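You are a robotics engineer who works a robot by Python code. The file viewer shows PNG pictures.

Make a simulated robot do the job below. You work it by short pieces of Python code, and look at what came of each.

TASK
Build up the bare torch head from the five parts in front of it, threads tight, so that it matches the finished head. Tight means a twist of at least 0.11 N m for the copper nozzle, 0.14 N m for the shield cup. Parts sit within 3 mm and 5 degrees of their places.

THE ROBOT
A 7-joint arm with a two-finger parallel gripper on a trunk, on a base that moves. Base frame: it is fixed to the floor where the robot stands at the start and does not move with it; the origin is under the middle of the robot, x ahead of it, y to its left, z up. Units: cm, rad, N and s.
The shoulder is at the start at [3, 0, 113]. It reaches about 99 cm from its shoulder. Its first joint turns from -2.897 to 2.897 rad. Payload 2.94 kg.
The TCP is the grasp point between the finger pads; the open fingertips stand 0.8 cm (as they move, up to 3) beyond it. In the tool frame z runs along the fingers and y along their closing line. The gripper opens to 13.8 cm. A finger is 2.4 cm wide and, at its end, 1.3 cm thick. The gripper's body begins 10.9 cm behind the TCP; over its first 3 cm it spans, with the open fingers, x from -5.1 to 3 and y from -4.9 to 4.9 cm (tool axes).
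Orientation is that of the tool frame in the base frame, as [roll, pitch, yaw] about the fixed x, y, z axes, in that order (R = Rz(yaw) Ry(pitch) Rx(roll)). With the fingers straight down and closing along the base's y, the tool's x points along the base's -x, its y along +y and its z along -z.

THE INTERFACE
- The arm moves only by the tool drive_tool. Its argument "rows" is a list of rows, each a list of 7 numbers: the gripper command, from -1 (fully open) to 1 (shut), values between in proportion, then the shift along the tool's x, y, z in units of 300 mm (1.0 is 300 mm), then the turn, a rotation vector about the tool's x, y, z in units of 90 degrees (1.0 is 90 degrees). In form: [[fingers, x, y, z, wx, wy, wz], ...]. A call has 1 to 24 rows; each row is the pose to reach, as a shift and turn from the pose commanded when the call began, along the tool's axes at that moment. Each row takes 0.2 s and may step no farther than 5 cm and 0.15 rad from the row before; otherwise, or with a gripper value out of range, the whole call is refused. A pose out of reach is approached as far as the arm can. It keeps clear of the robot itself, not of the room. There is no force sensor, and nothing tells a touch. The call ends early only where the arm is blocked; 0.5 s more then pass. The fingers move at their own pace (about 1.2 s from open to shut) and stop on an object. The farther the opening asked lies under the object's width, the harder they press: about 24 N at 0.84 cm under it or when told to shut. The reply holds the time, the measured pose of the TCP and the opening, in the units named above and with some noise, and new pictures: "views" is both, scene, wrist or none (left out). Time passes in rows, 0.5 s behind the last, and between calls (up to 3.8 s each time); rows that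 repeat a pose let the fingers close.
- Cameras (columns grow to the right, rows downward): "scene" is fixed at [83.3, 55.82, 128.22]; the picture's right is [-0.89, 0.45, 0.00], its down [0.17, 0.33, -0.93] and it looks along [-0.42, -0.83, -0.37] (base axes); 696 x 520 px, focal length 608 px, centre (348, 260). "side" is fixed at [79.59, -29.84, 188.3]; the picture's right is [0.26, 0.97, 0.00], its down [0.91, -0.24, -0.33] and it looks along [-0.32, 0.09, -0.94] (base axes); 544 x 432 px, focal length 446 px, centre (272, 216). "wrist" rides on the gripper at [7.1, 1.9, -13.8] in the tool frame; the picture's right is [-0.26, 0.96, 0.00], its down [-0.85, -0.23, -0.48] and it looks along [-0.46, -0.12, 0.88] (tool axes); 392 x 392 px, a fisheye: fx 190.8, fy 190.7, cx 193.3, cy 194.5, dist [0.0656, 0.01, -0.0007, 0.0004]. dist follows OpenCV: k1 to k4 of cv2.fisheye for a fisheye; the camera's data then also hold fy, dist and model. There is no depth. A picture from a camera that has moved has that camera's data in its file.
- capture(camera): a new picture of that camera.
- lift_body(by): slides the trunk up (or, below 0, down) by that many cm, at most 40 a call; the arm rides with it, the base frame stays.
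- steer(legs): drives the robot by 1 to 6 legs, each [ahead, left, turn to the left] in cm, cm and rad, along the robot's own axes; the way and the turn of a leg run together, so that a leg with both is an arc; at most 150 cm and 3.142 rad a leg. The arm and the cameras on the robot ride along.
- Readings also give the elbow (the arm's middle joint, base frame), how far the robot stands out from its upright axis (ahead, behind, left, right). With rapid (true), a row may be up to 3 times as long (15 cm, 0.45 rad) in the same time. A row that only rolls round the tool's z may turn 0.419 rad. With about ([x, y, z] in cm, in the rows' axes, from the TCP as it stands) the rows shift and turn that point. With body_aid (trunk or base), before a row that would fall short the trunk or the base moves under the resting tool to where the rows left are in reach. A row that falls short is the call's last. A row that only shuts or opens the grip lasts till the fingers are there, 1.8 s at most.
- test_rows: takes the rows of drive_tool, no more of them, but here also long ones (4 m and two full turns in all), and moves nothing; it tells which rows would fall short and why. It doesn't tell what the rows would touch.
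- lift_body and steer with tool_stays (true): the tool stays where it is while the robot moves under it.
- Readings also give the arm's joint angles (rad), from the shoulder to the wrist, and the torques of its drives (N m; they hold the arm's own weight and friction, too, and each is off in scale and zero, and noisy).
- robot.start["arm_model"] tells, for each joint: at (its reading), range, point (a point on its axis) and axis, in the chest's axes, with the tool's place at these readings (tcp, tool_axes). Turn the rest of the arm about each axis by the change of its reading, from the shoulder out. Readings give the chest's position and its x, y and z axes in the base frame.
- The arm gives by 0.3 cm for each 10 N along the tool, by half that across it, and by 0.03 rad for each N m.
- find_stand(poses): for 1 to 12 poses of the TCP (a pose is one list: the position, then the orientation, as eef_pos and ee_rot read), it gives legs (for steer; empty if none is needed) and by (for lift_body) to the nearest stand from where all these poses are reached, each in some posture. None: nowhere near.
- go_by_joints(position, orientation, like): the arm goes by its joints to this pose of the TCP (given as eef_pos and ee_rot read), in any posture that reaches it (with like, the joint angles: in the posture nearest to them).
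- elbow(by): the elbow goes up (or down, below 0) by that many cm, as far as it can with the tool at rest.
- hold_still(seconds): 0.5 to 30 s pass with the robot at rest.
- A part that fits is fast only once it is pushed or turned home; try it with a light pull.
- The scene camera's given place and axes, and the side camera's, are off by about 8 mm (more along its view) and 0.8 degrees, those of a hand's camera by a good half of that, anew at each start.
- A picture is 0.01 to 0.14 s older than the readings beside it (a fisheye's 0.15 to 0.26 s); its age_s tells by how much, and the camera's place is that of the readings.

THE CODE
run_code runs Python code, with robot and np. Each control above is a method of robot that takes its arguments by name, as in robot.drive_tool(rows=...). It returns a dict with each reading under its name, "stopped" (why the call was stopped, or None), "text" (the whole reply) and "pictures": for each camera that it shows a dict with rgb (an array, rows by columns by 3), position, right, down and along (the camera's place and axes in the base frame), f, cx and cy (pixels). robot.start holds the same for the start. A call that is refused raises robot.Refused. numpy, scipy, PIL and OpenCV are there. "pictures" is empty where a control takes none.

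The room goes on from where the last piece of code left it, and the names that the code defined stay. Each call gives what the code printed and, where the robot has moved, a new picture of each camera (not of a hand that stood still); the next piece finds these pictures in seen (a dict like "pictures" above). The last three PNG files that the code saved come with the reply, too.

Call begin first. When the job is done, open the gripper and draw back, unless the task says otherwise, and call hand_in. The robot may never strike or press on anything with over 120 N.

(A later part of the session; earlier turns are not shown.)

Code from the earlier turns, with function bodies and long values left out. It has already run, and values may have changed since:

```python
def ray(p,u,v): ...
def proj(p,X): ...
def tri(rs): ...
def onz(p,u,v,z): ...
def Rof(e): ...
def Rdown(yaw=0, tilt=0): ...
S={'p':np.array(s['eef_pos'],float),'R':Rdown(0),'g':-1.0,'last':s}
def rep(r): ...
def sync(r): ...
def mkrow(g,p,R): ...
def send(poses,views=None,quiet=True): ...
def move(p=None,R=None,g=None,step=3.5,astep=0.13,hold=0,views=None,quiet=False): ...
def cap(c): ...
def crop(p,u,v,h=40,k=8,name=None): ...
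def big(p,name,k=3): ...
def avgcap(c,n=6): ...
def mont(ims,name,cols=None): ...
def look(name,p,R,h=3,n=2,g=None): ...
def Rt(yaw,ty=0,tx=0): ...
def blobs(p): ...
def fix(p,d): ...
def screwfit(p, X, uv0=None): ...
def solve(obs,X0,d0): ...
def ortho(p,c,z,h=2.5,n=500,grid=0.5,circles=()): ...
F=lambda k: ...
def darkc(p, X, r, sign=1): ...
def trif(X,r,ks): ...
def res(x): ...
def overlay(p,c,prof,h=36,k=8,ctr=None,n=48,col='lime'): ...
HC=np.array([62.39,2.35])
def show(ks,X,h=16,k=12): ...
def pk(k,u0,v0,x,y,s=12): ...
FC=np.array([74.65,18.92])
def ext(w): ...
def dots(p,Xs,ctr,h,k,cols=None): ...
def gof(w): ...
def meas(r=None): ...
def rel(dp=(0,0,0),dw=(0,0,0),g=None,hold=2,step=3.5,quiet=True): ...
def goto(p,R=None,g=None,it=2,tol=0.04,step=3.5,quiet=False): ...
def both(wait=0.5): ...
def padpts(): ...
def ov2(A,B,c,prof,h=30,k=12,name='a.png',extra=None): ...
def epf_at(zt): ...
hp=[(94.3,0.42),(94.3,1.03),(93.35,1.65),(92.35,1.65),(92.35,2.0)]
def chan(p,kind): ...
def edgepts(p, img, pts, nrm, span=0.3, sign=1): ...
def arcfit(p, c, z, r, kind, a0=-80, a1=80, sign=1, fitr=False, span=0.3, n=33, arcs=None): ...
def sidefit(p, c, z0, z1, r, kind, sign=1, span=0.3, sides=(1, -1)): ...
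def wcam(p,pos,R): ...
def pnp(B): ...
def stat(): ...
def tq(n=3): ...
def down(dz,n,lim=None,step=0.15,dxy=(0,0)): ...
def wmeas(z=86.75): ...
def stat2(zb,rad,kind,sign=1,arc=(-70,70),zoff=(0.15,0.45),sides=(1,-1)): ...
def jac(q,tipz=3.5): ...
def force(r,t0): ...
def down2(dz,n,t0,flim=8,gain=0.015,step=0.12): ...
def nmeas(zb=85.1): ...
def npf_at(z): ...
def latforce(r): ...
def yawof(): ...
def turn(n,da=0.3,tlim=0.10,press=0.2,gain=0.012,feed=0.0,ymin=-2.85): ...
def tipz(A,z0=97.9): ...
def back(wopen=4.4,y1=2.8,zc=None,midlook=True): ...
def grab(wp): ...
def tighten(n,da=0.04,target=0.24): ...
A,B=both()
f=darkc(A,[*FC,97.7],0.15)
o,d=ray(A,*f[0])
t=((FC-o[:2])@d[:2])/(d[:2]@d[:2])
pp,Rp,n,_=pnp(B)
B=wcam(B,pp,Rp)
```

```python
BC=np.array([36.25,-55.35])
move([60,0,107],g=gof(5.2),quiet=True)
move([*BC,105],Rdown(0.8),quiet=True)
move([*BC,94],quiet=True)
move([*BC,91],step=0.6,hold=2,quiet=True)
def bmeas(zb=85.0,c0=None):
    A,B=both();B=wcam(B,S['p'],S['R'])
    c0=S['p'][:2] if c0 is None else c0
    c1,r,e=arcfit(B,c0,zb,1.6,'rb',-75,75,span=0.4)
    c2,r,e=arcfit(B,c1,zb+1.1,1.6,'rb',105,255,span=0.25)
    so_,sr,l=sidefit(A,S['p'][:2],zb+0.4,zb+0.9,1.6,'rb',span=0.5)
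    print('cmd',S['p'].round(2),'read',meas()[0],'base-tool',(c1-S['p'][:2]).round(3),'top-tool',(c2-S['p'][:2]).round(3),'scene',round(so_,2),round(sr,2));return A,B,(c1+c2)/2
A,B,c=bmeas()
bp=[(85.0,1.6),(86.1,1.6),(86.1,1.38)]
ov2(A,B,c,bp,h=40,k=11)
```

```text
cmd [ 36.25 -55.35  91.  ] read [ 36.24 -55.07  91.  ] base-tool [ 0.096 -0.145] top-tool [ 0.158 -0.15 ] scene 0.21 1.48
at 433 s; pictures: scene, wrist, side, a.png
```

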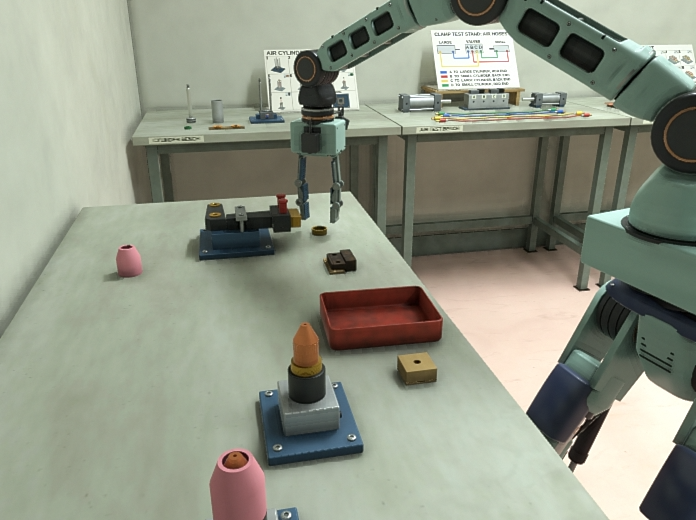

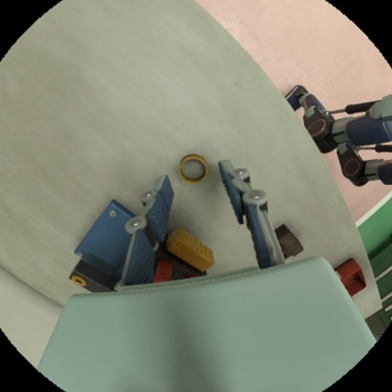

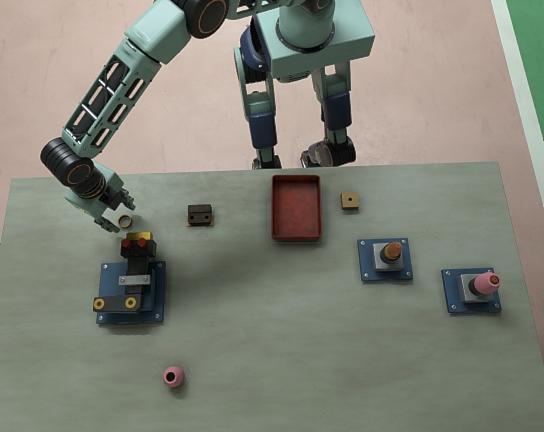

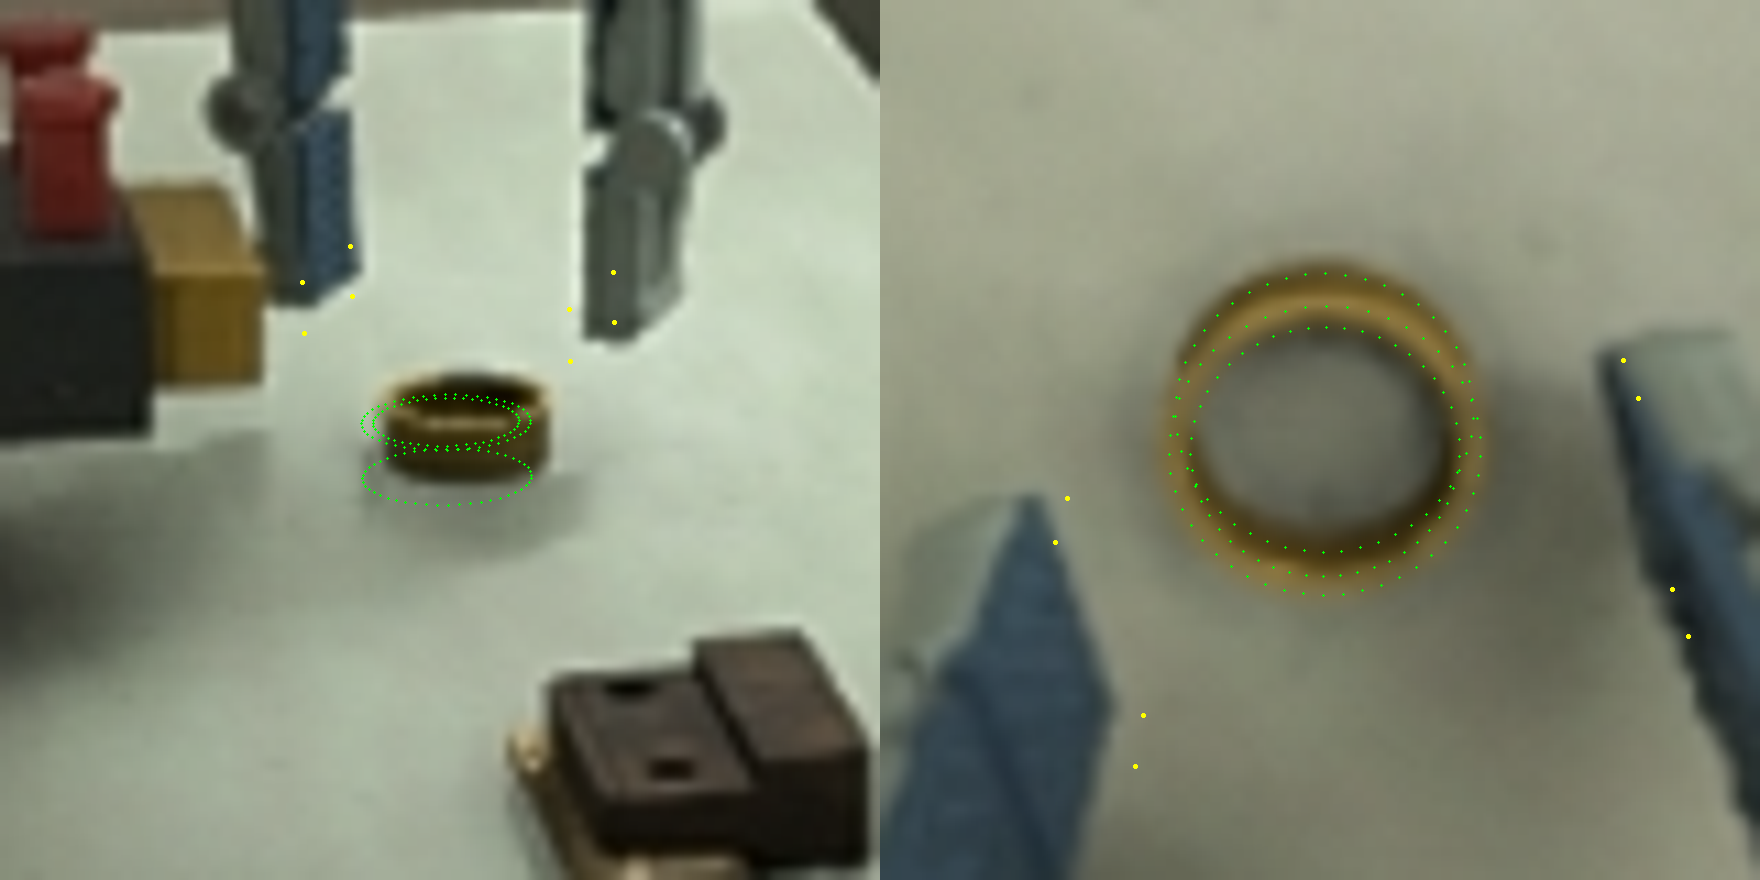

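```python
for z in(88,90,91.5):
    print(z,[np.round(S['R'].T@(onz(B,u,v,z)-S['p']),1)[:2] for u,v in[(178,229),(168,238),(214,256),(207,270)]])
move([*(c-[0.03,-0.03]),89.4],step=0.4,hold=2,quiet=True)
A,B,c=bmeas()
ov2(A,B,c,bp,h=50,k=9)
```

```text
88 [array([-6.1, -3.8]), array([-7.2, -5.5]), array([-12. ,  -0.5]), array([-14.8,  -2.1])]
90 [array([-4.5, -3.2]), array([-5.5, -4.7]), array([-9.8, -0.2]), array([-12.3,  -1.7])]
91.5 [array([-3.4, -2.7]), array([-4.3, -4.1]), array([-8.2, -0.1]), array([-10.4,  -1.3])]
cmd [ 36.35 -55.47  89.4 ] read [ 36.13 -55.35  89.28] base-tool [0.163 0.014] top-tool [0.228 0.023] scene 0.3 1.51
at 435 s; pictures: scene, wrist, side, a.png
```

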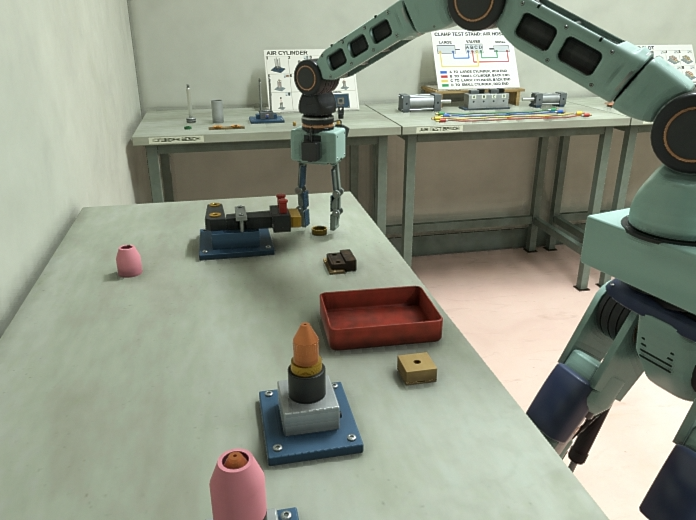

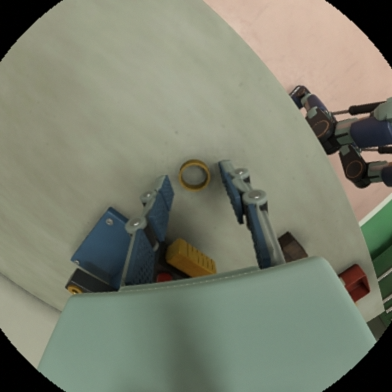

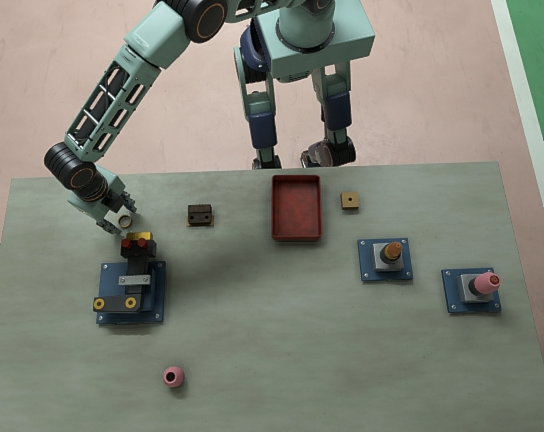

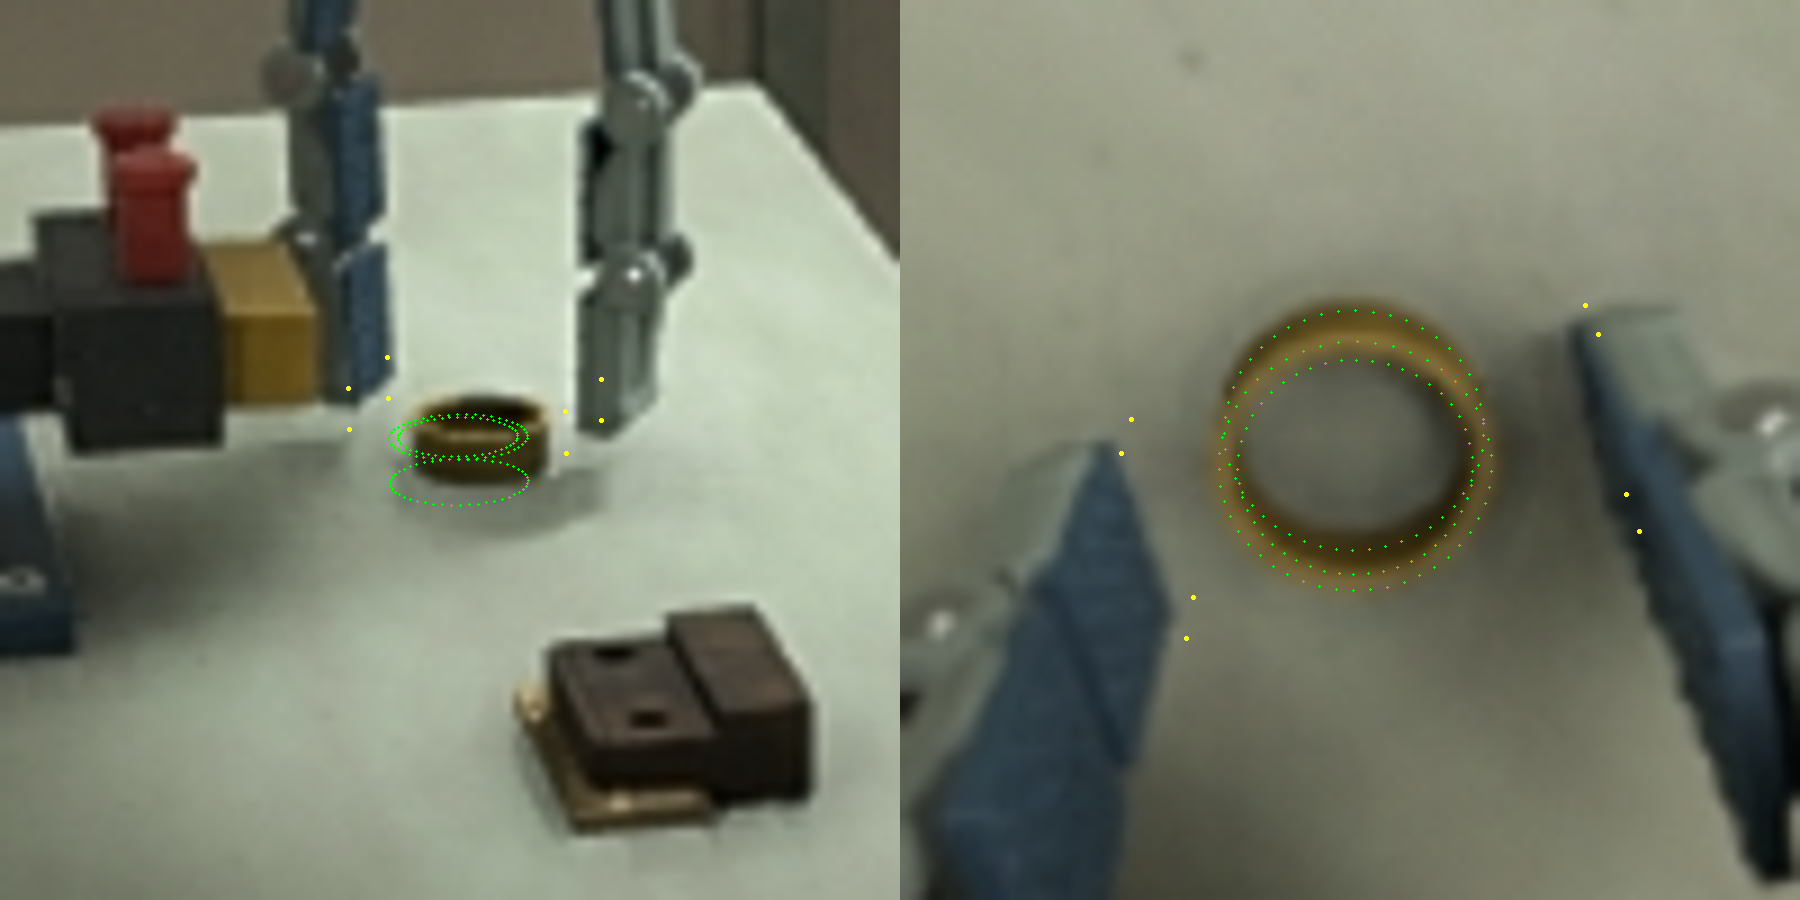

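```python
rel([0.1,0,-1.0],step=0.3,quiet=False)
A,B,c=bmeas()
d=c-S['p'][:2]
if np.linalg.norm(d)>0.08: rel([*(0.8*d),0]);A,B,c=bmeas()
move(g=gof(3.7),hold=3,quiet=True);move(g=gof(3.05),hold=3,quiet=True);move(g=gof(2.5),hold=3)
ZB=S['p'][2]-85.0
rel([0,0,1.5],step=0.4);A,B,c=bmeas(86.5)
ov2(A,B,c,[(z+1.5,r) for z,r in bp],h=40,k=11)
```

```text
t 436.0 pos [36.33, -55.54, 88.32] rot [3.139, 0.004, -2.347] w 5.21 stop None 
   q [1.005, 1.014, -0.051, 1.056, 0.051, 1.077, -1.854] tau [0.41, -23.95, -0.22, -7.66, 0.02, -0.08, -0.2]
cmd [ 36.45 -55.47  88.4 ] read [ 36.31 -55.55  88.33] base-tool [0.013 0.131] top-tool [0.086 0.14 ] scene 0.34 1.52
cmd [ 36.49 -55.36  88.4 ] read [ 36.39 -55.44  88.37] base-tool [-0.041  0.026] top-tool [0.041 0.034] scene 0.33 1.51
t 441.3 pos [36.39, -55.44, 88.37] rot [3.139, 0.004, -2.347] w 3.23 stop None 
   q [1.005, 1.011, -0.051, 1.059, 0.051, 1.073, -1.852] tau [0.23, -23.63, -0.31, -8.02, 0.0, 0.0, -0.19]
cmd [ 36.49 -55.36  89.9 ] read [ 36.31 -55.22  89.78] base-tool [-0.04  -0.056] top-tool [ 0.054 -0.038] scene 0.05 1.26
at 443 s; pictures: scene, wrist, side, a.png
```

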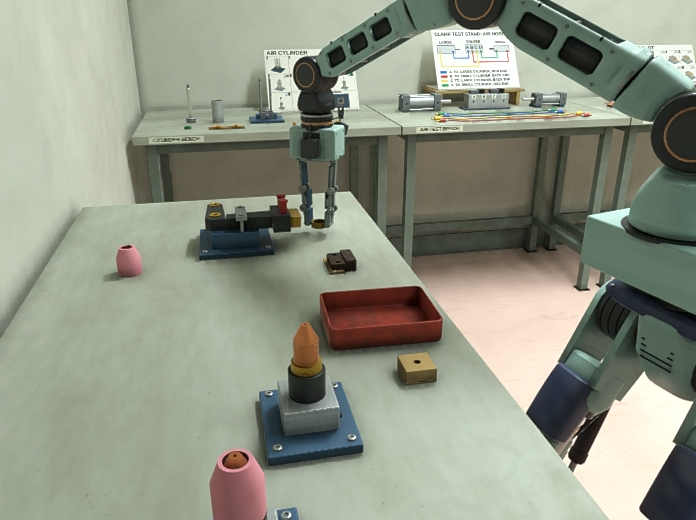

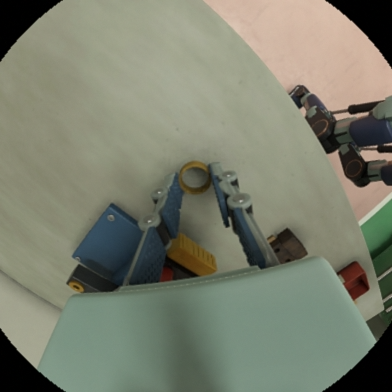

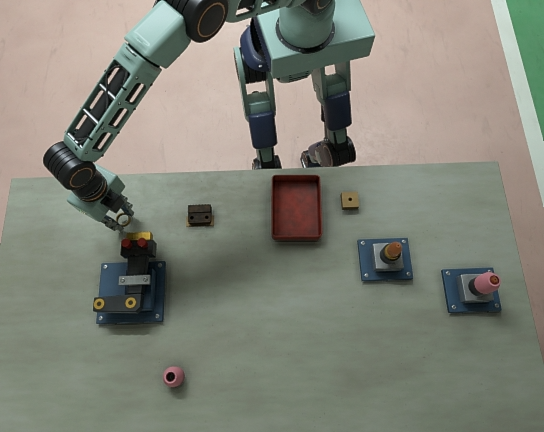

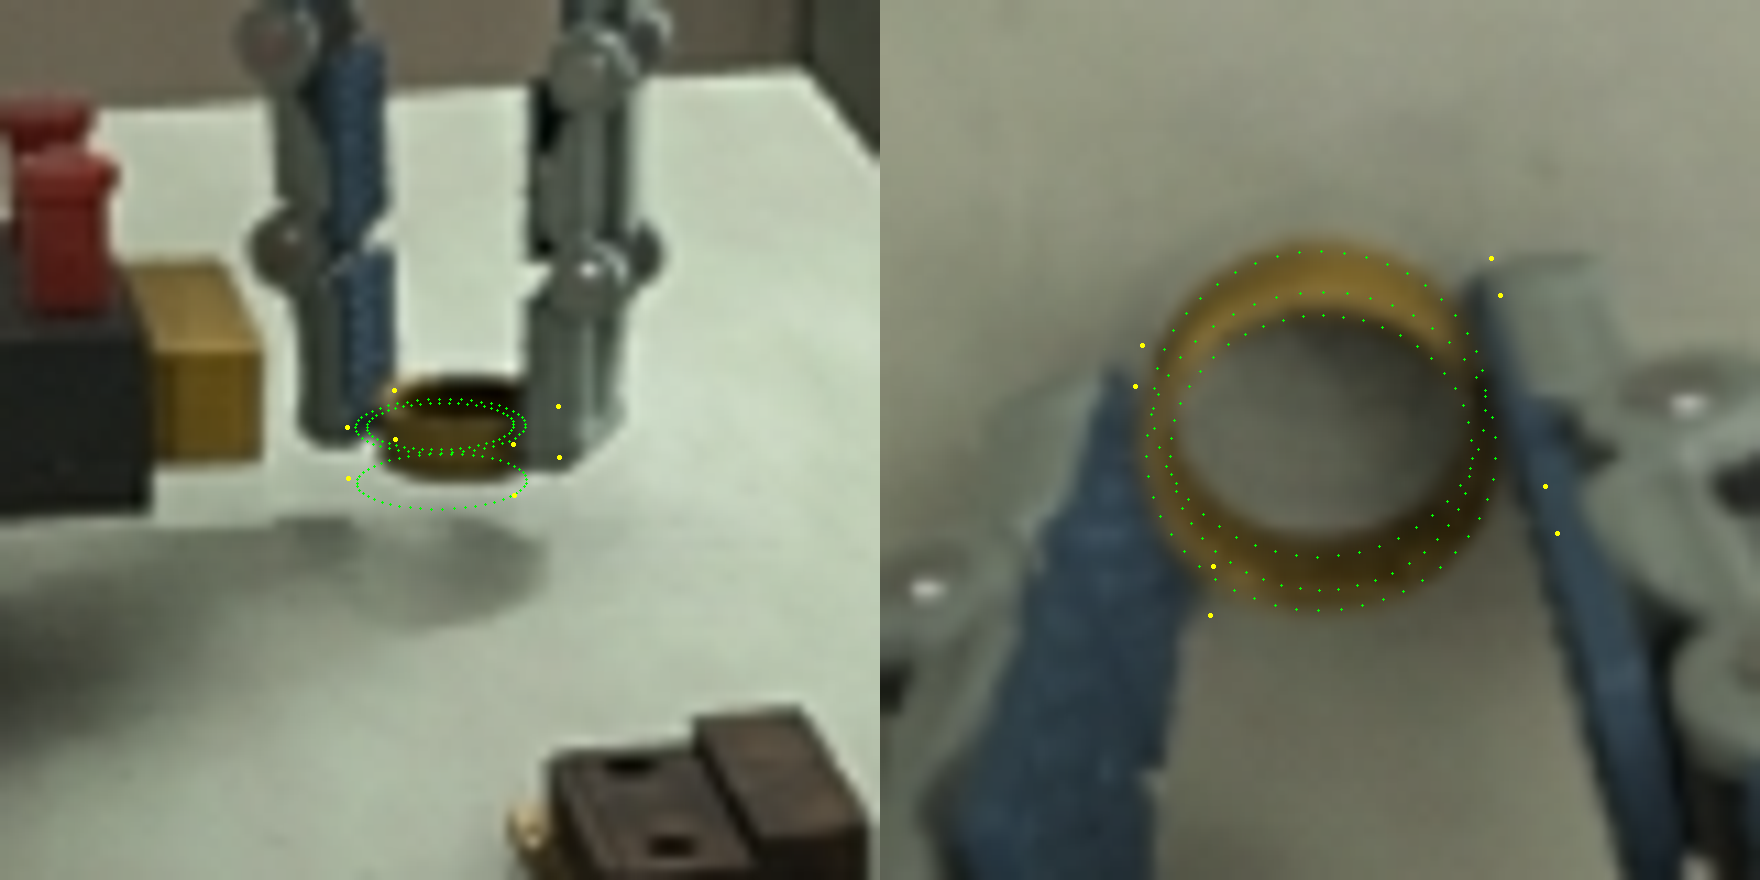

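```python
move([*S['p'][:2],105],step=2,quiet=True)
move([50,0,108],Rdown(0.9),quiet=True)
r=move([63,28,116],Rt(0.9,-1.5),hold=3)
A,B=both()
p,R=meas();u,v=proj(A,p+R@[0,0,3.0])[0];I1=crop(A,u,v,55,8)
r=move([60,26,113],Rt(0.9,-0.3),hold=3)
A,B=both()
p,R=meas();u,v=proj(A,p+R@[0,0,3.0])[0];I2=crop(A,u,v,55,8)
mont([I1,I2],'a.png')
```

```text
t 452.2 pos [63.03, 28.04, 115.92] rot [3.118, 1.502, -2.266] w 3.23 stop None 
   q [0.391, 0.571, 0.668, 2.005, 2.194, 0.805, -2.857] tau [0.21, -15.24, 4.34, -7.26, 0.31, 1.78, -0.13]
t 455.4 pos [59.97, 25.91, 113.11] rot [-3.141, 0.301, -2.249] w 3.23 stop None 
   q [-0.309, 0.511, 0.082, 1.265, 0.119, 1.108, -0.559] tau [0.36, -19.08, 0.68, -9.11, 0.36, -0.48, -0.21]
at 456 s; pictures: scene, wrist, side, a.png
```

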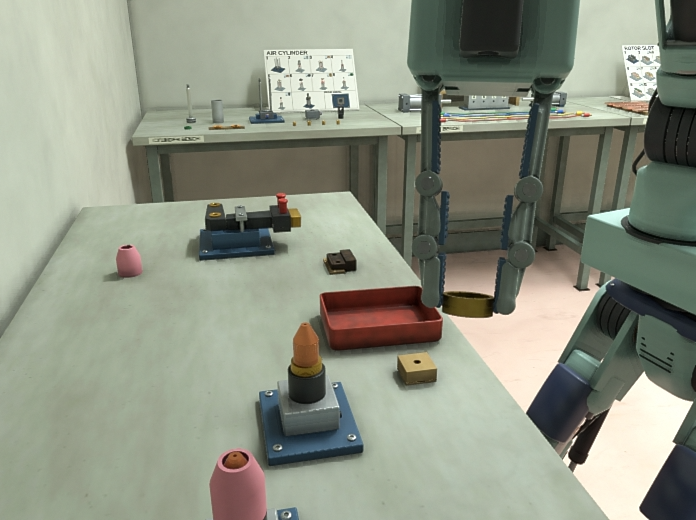

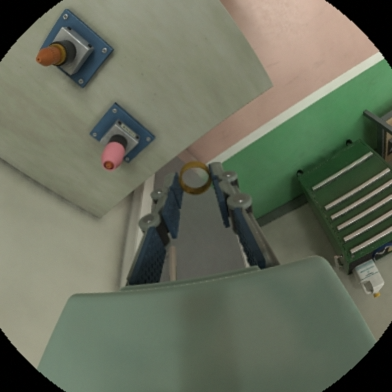

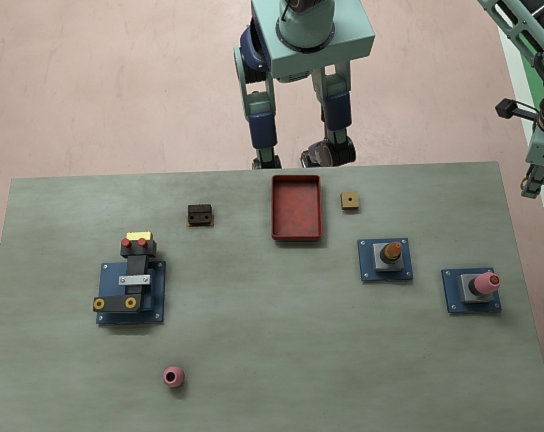

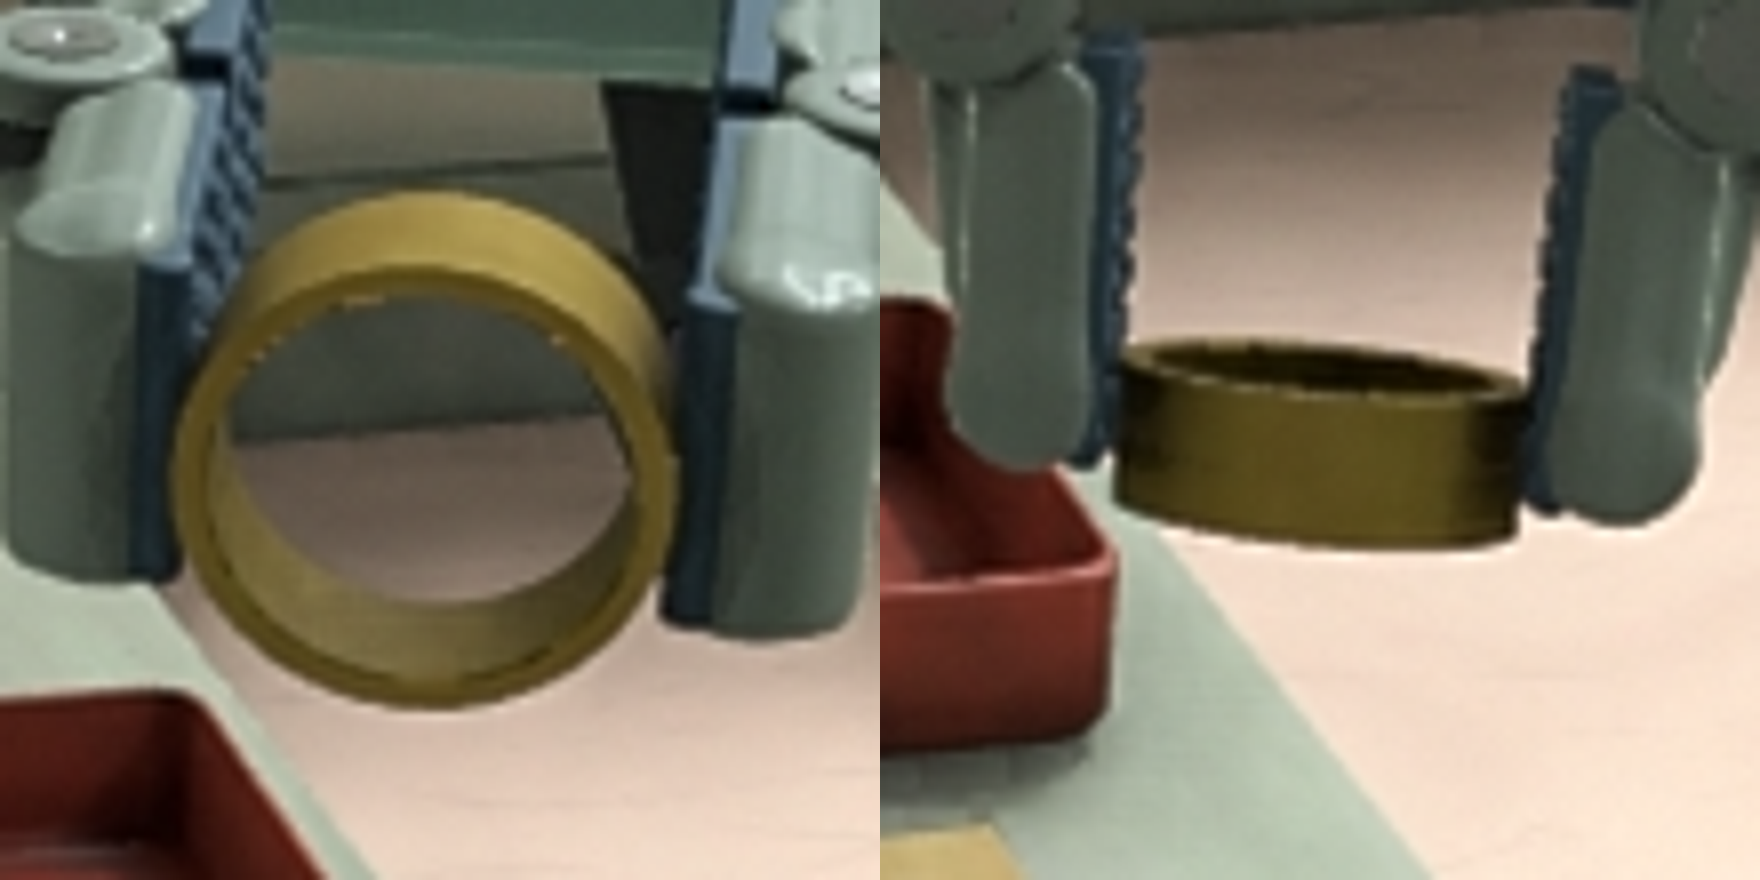

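```python
move([55,8,110],Rdown(0.8),quiet=True)
move([62.40,2.38,107],quiet=True)
move([62.40,2.38,102],step=1.0,hold=2,quiet=True)
r=move([62.40,2.38,100.2],step=0.4,hold=2)
ZB=3.35
A,B,pp=stat2(ZB,1.61,'rb',1,arc=(-45,45),sides=(-1,),zoff=(0.1,0.3))
T0=tq();print(T0.round(2))
ov2(A,B,pp[:2],[(pp[2]-ZB,1.61),(pp[2]-ZB+1.1,1.61)],extra=(HC,[(93.4,1.33),(95.9,1.33),(97.72,0.42),(92.35,1.65)]),h=40,k=11)
```

```text
t 461.5 pos [62.29, 2.43, 100.2] rot [3.14, 0.003, -2.342] w 3.23 stop None 
   q [-0.052, 0.703, -0.024, 1.279, 0.019, 1.157, -0.77] tau [0.01, -21.26, -0.26, -8.22, 0.02, 0.08, -0.18]
cmd [ 62.4    2.38 100.2 ] read [ 62.29   2.42 100.21] pnp [ 62.34   2.3  100.21] 3 [ 0.001  0.    -0.002] 
  wrist: tool-head [-0.08  -0.049] lat(scene dir) 0.057 | scene part 0.187 1.61
[-1.000e-02 -2.083e+01 -1.000e-01 -8.260e+00  2.000e-02  2.000e-02
 -1.800e-01]
at 464 s; pictures: scene, wrist, side, a.png
```

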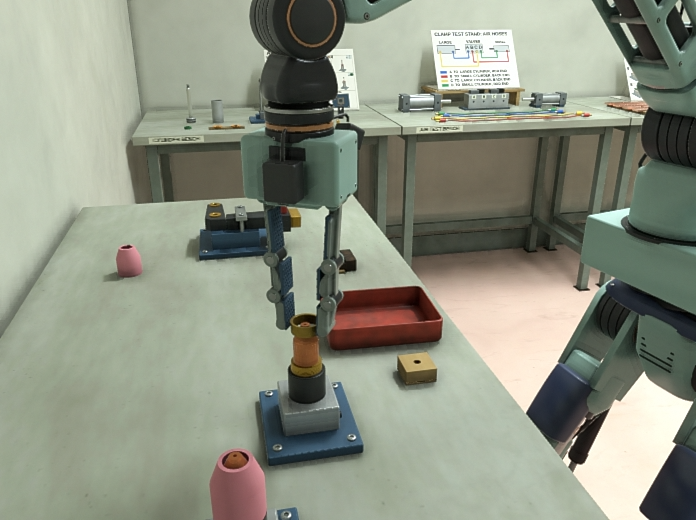

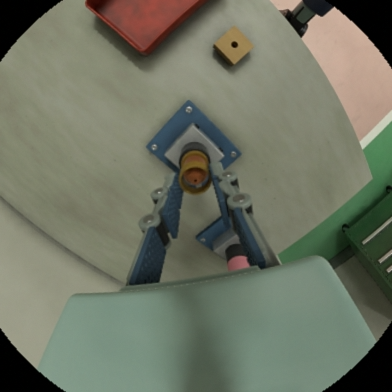

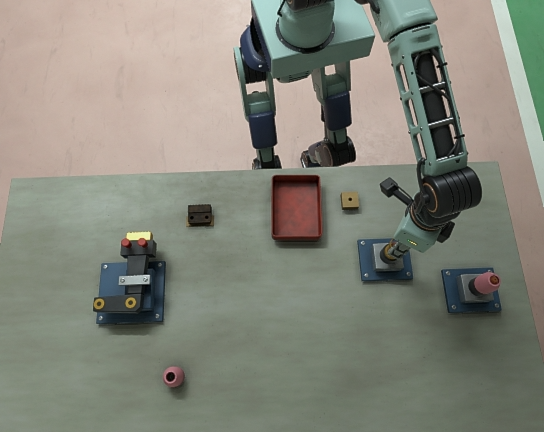

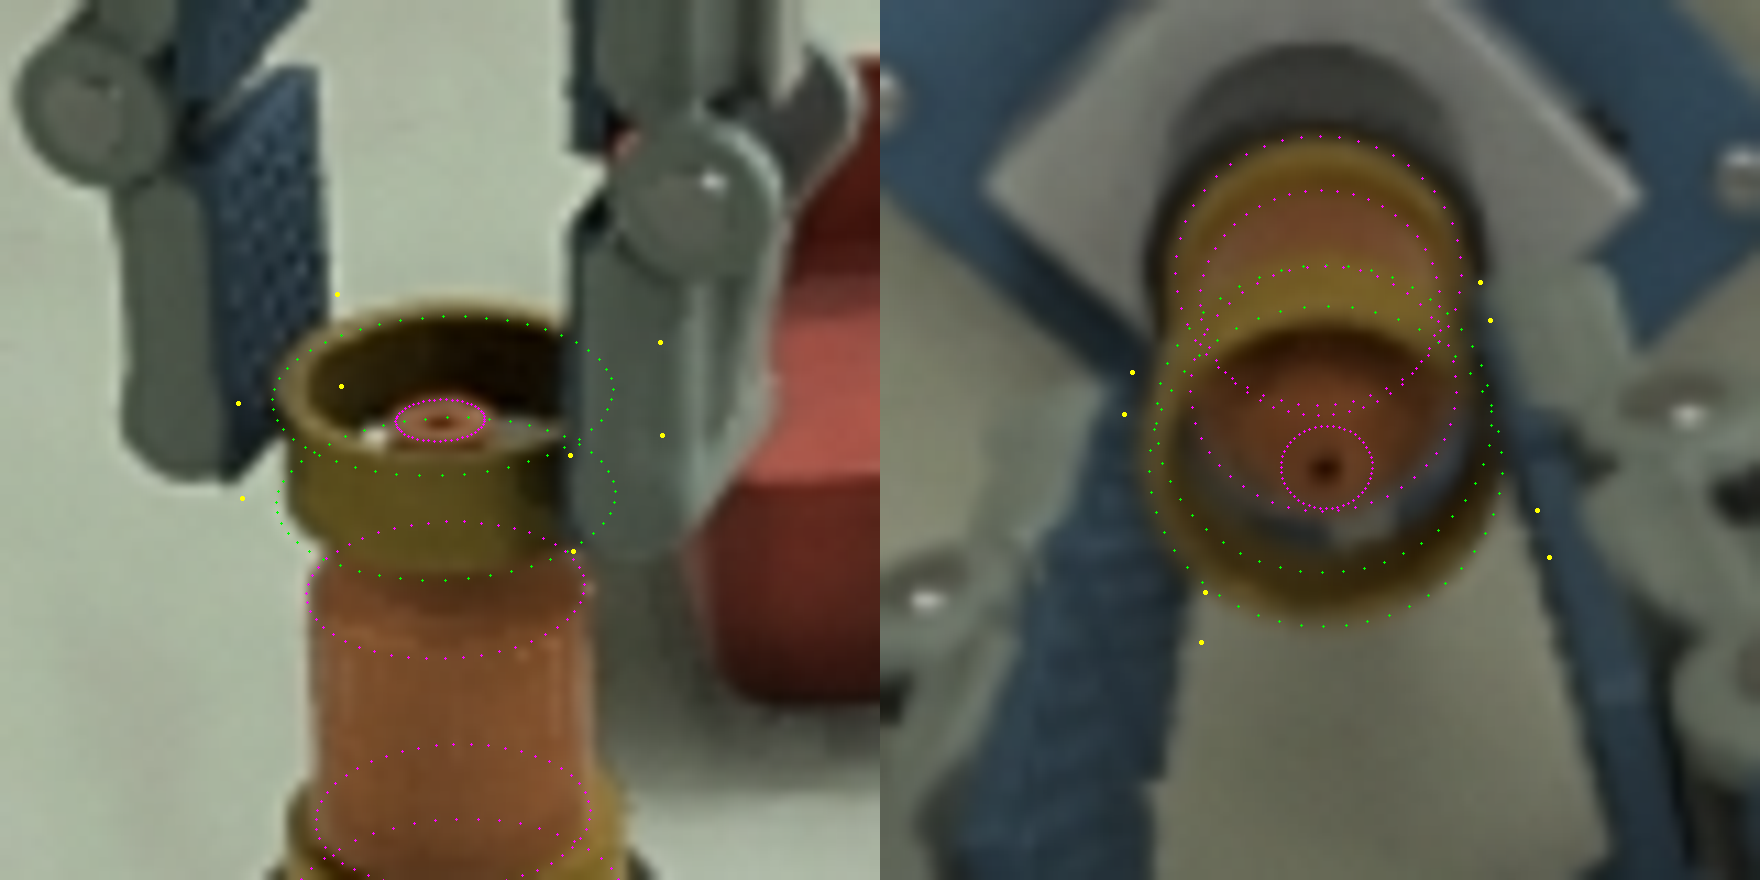

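```python
rel([0.07,0.04,-0.5],step=0.15)
f=down2(0.2,18,T0,flim=6)
A,B=both();pp,Rp,n,_=pnp(B);print(pp);B=wcam(B,pp,Rp)
ov2(A,B,pp[:2],[(pp[2]-ZB,1.61),(pp[2]-ZB+1.2,1.61)],extra=(HC,[(93.4,1.65),(97.72,0.42),(92.35,1.65)]),h=40,k=11)
```

```text
cmd [62.47  2.42 99.5 ] read [62.43, 2.23, 99.53] w 3.23 F [ 0.  -0.1  0.1]
cmd [62.47  2.42 99.3 ] read [62.52, 2.34, 99.35] w 3.23 F [-0.3 -0.4 -0.2]
cmd [62.47  2.42 99.1 ] read [62.49, 2.36, 99.27] w 3.23 F [-0.9 -2.2 -3.2]
cmd [62.47  2.45 98.9 ] read [62.48, 2.42, 98.85] w 3.23 F [-1.  -2.5 -1.2]
cmd [62.47  2.49 98.7 ] read [62.38, 2.46, 98.49] w 3.23 F [-0.6 -1.2  0.2]
cmd [62.47  2.51 98.5 ] read [62.33, 2.55, 98.4] w 3.23 F [-1.4 -0.3  0.2]
cmd [62.49  2.51 98.3 ] read [62.45, 2.41, 98.22] w 3.23 F [-0.  -0.3  0.3]
cmd [62.49  2.51 98.1 ] read [62.46, 2.34, 98.0] w 3.23 F [-0.  -0.2 -0.5]
cmd [62.49  2.51 97.9 ] read [62.47, 2.57, 97.94] w 3.23 F [-0.   0.1 -0.3]
cmd [62.49  2.51 97.7 ] read [62.31, 2.43, 97.72] w 3.23 F [-0.2 -0.   0.2]
cmd [62.49  2.51 97.5 ] read [62.38, 2.44, 97.61] w 3.23 F [-0.1  0.   0.1]
cmd [62.49  2.51 97.3 ] read [62.6, 2.55, 97.28] w 3.23 F [-0.  -0.   0.1]
cmd [62.49  2.51 97.1 ] read [62.44, 2.47, 97.11] w 3.23 F [-0.  -0.1  0.3]
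cmd [62.49  2.51 96.9 ] read [62.61, 2.4, 96.71] w 3.23 F [-0.  -0.   0.2]
cmd [62.49  2.51 96.7 ] read [62.46, 2.56, 96.59] w 3.23 F [-0.  -0.1 -2.4]
cmd [62.49  2.51 96.5 ] read [62.46, 2.56, 96.59] w 3.23 F [-0.1 -0.2 -4.2]
cmd [62.49  2.51 96.3 ] read [62.44, 2.57, 96.57] w 3.23 F [-1.3  0.4 -7.2]
[62.58769628  2.4480521  96.6643948 ]
at 481 s; pictures: scene, wrist, side, a.png
```

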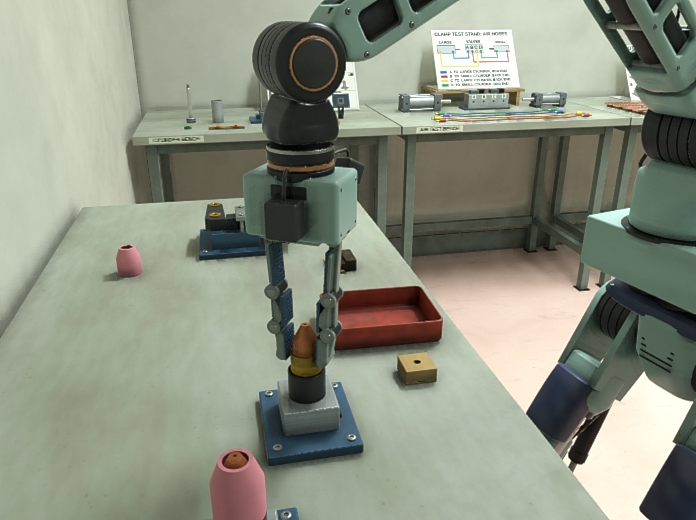

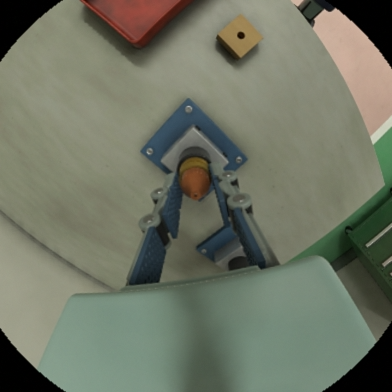

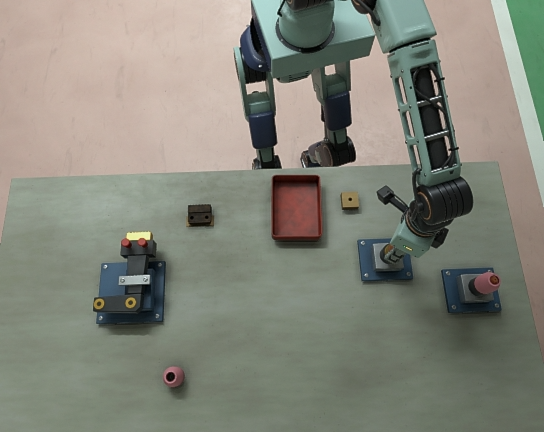

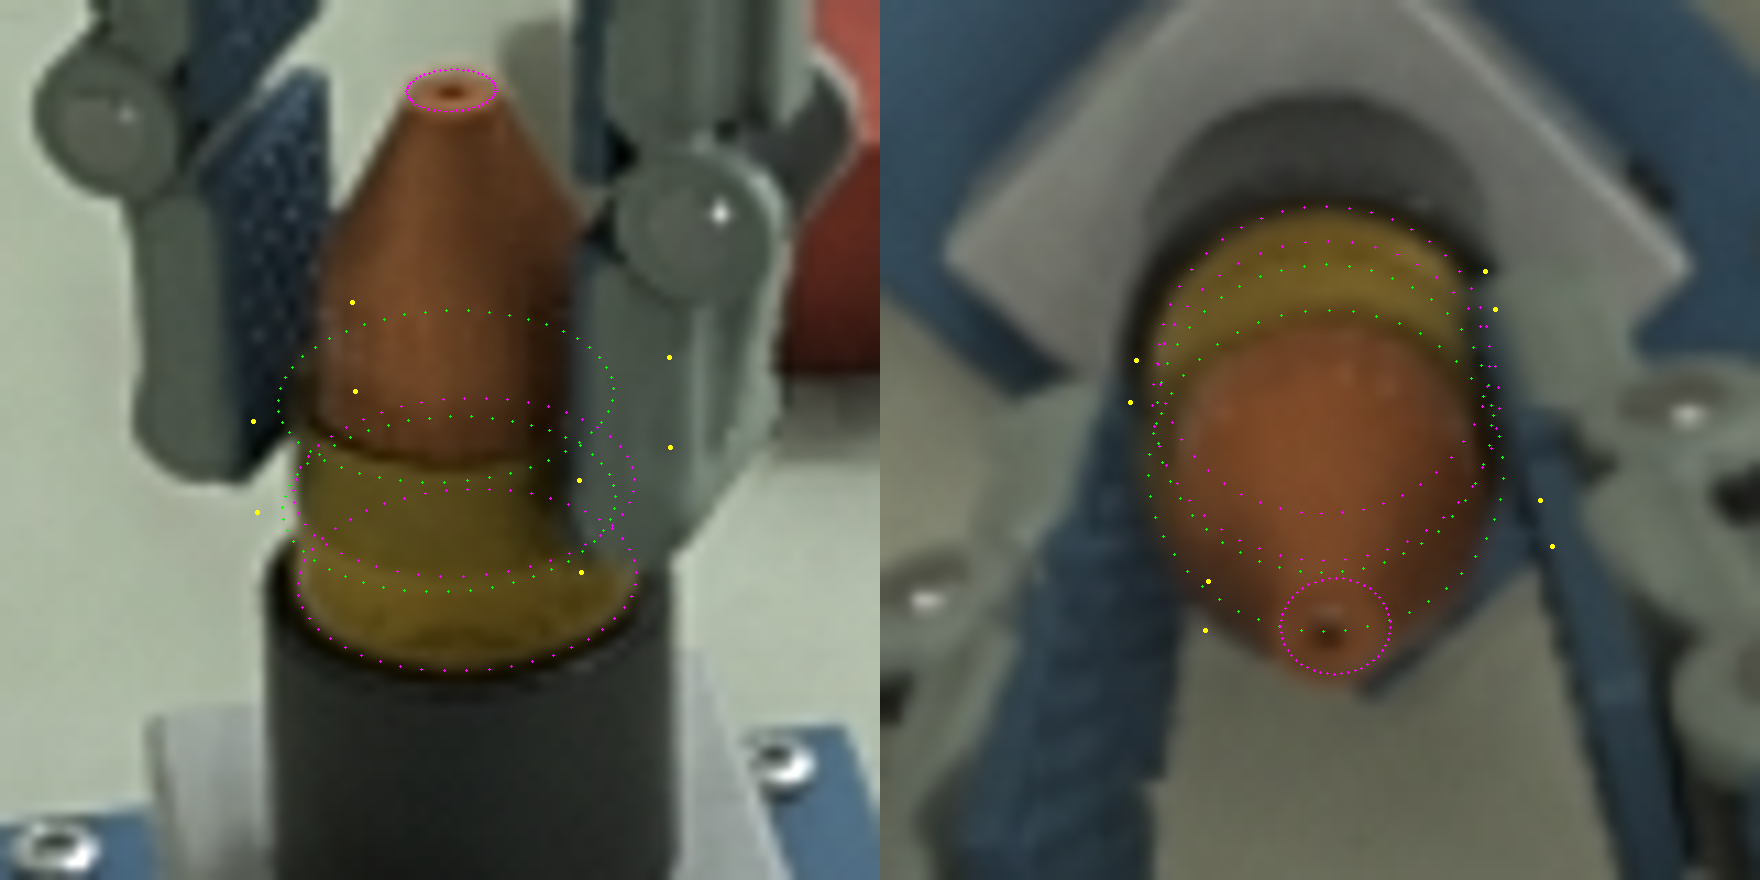

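```python
f=down2(0.1,2,T0,flim=10)
rel([0,0,96.6-S['p'][2]],step=0.2)
move(g=gof(5.0),hold=4,quiet=True)
rel([0,0,8],step=1.2)
A,B=both();pp,Rp,n,_=pnp(B);B=wcam(B,pp,Rp)
ov2(A,B,HC,[(93.4,1.61),(94.6,1.61)],h=36,k=12)
CC=np.array([74.4,-51.0])
az=np.arctan2(CC[1],CC[0]-3);print(az,np.hypot(CC[1],CC[0]-3))
for tilt in(0.7,0.8,0.9):
  for da in(0,0.3):
    RC=Rt(az+da+np.pi,tilt);PC=np.array([*CC,87.1])-1.9*RC[:,2];Wc=PC-27.2*RC[:,2]
    print(tilt,da,PC.round(1),Wc.round(1),np.linalg.norm(Wc-[3,0.17,113]).round(1))
```

```text
cmd [62.51  2.51 96.2 ] read [62.45, 2.57, 96.56] w 3.23 F [  0.3   0.1 -11. ]
-0.6202494859828214 87.74371772383479
0.7 0 [ 73.4 -50.3  88.6] [ 59.1 -40.1 109.4] 69.2
0.7 0.3 [ 73.2 -50.6  88.6] [ 56.6 -45.1 109.4] 70.3
0.8 0 [ 73.3 -50.2  88.4] [ 57.4 -38.9 107.4] 67.2
0.8 0.3 [ 73.1 -50.6  88.4] [ 54.6 -44.4 107.4] 68.4
0.9 0 [ 73.2 -50.1  88.3] [ 55.9 -37.8 105.2] 65.5
0.9 0.3 [ 73.  -50.5  88.3] [ 52.8 -43.8 105.2] 66.9
at 487 s; pictures: scene, wrist, side, a.png
```

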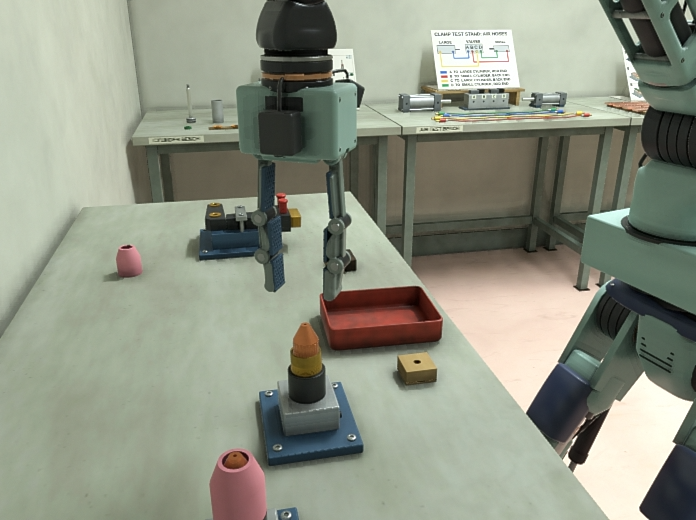

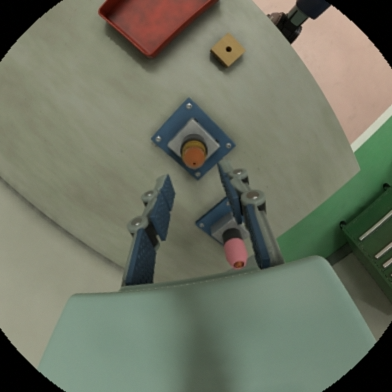

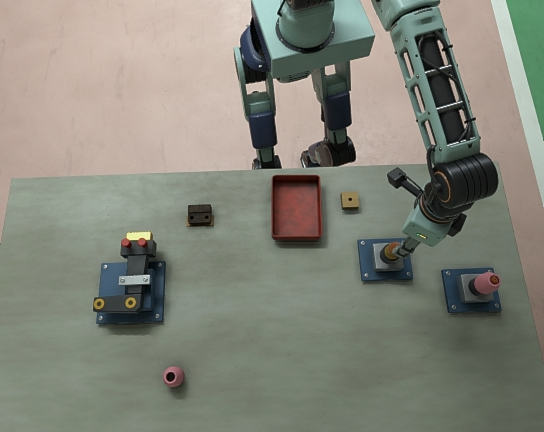

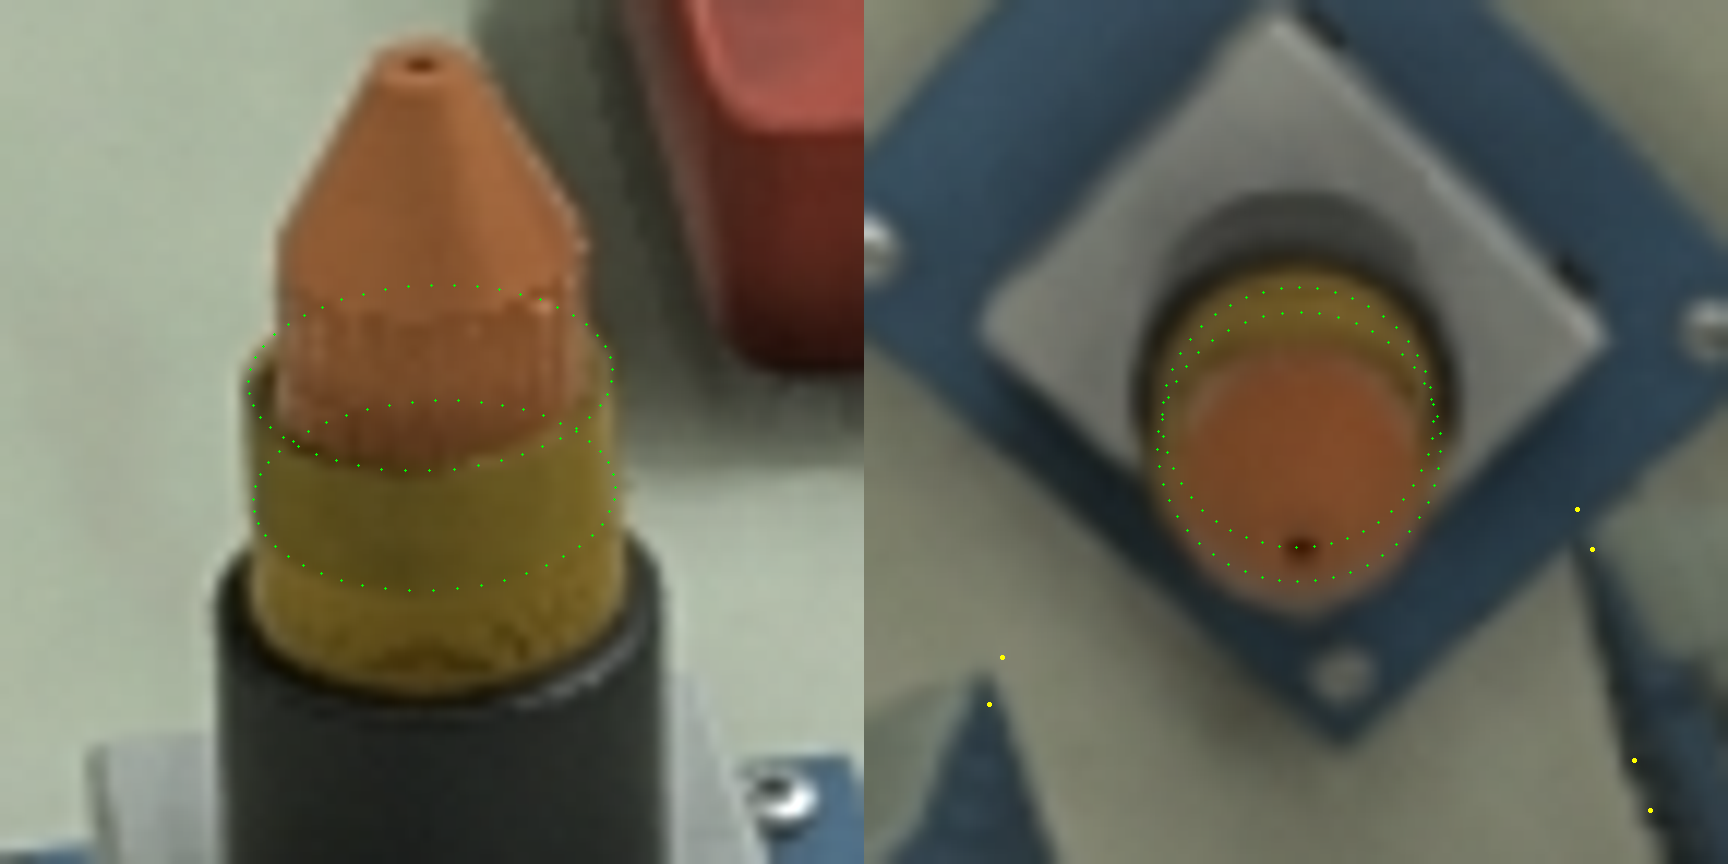

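```python
RC=Rt(az+0.3+np.pi,0.82);PC=np.array([*CC,87.1])-1.9*RC[:,2]
move([58,-10,108],Rdown(-1.0),g=gof(6.6),quiet=True)
r=move([56,-28,108],Rdown(-3.0))
t=robot.test_rows(rows=[mkrow(S['g'],[66,-42,104],RC),mkrow(S['g'],PC+[0,0,8],RC),mkrow(S['g'],PC,RC)]);print(t['text'])
```

```text
t 493.4 pos [55.86, -28.15, 107.92] rot [-3.133, 0.0, 0.135] w 6.59 stop None 
   q [0.079, 0.791, -0.808, 1.108, 0.548, 1.452, 2.217] tau [0.06, -20.1, -4.45, -7.62, 0.08, 0.04, -0.17]
every row is in reach
at 493 s; pictures: scene, wrist, side
```

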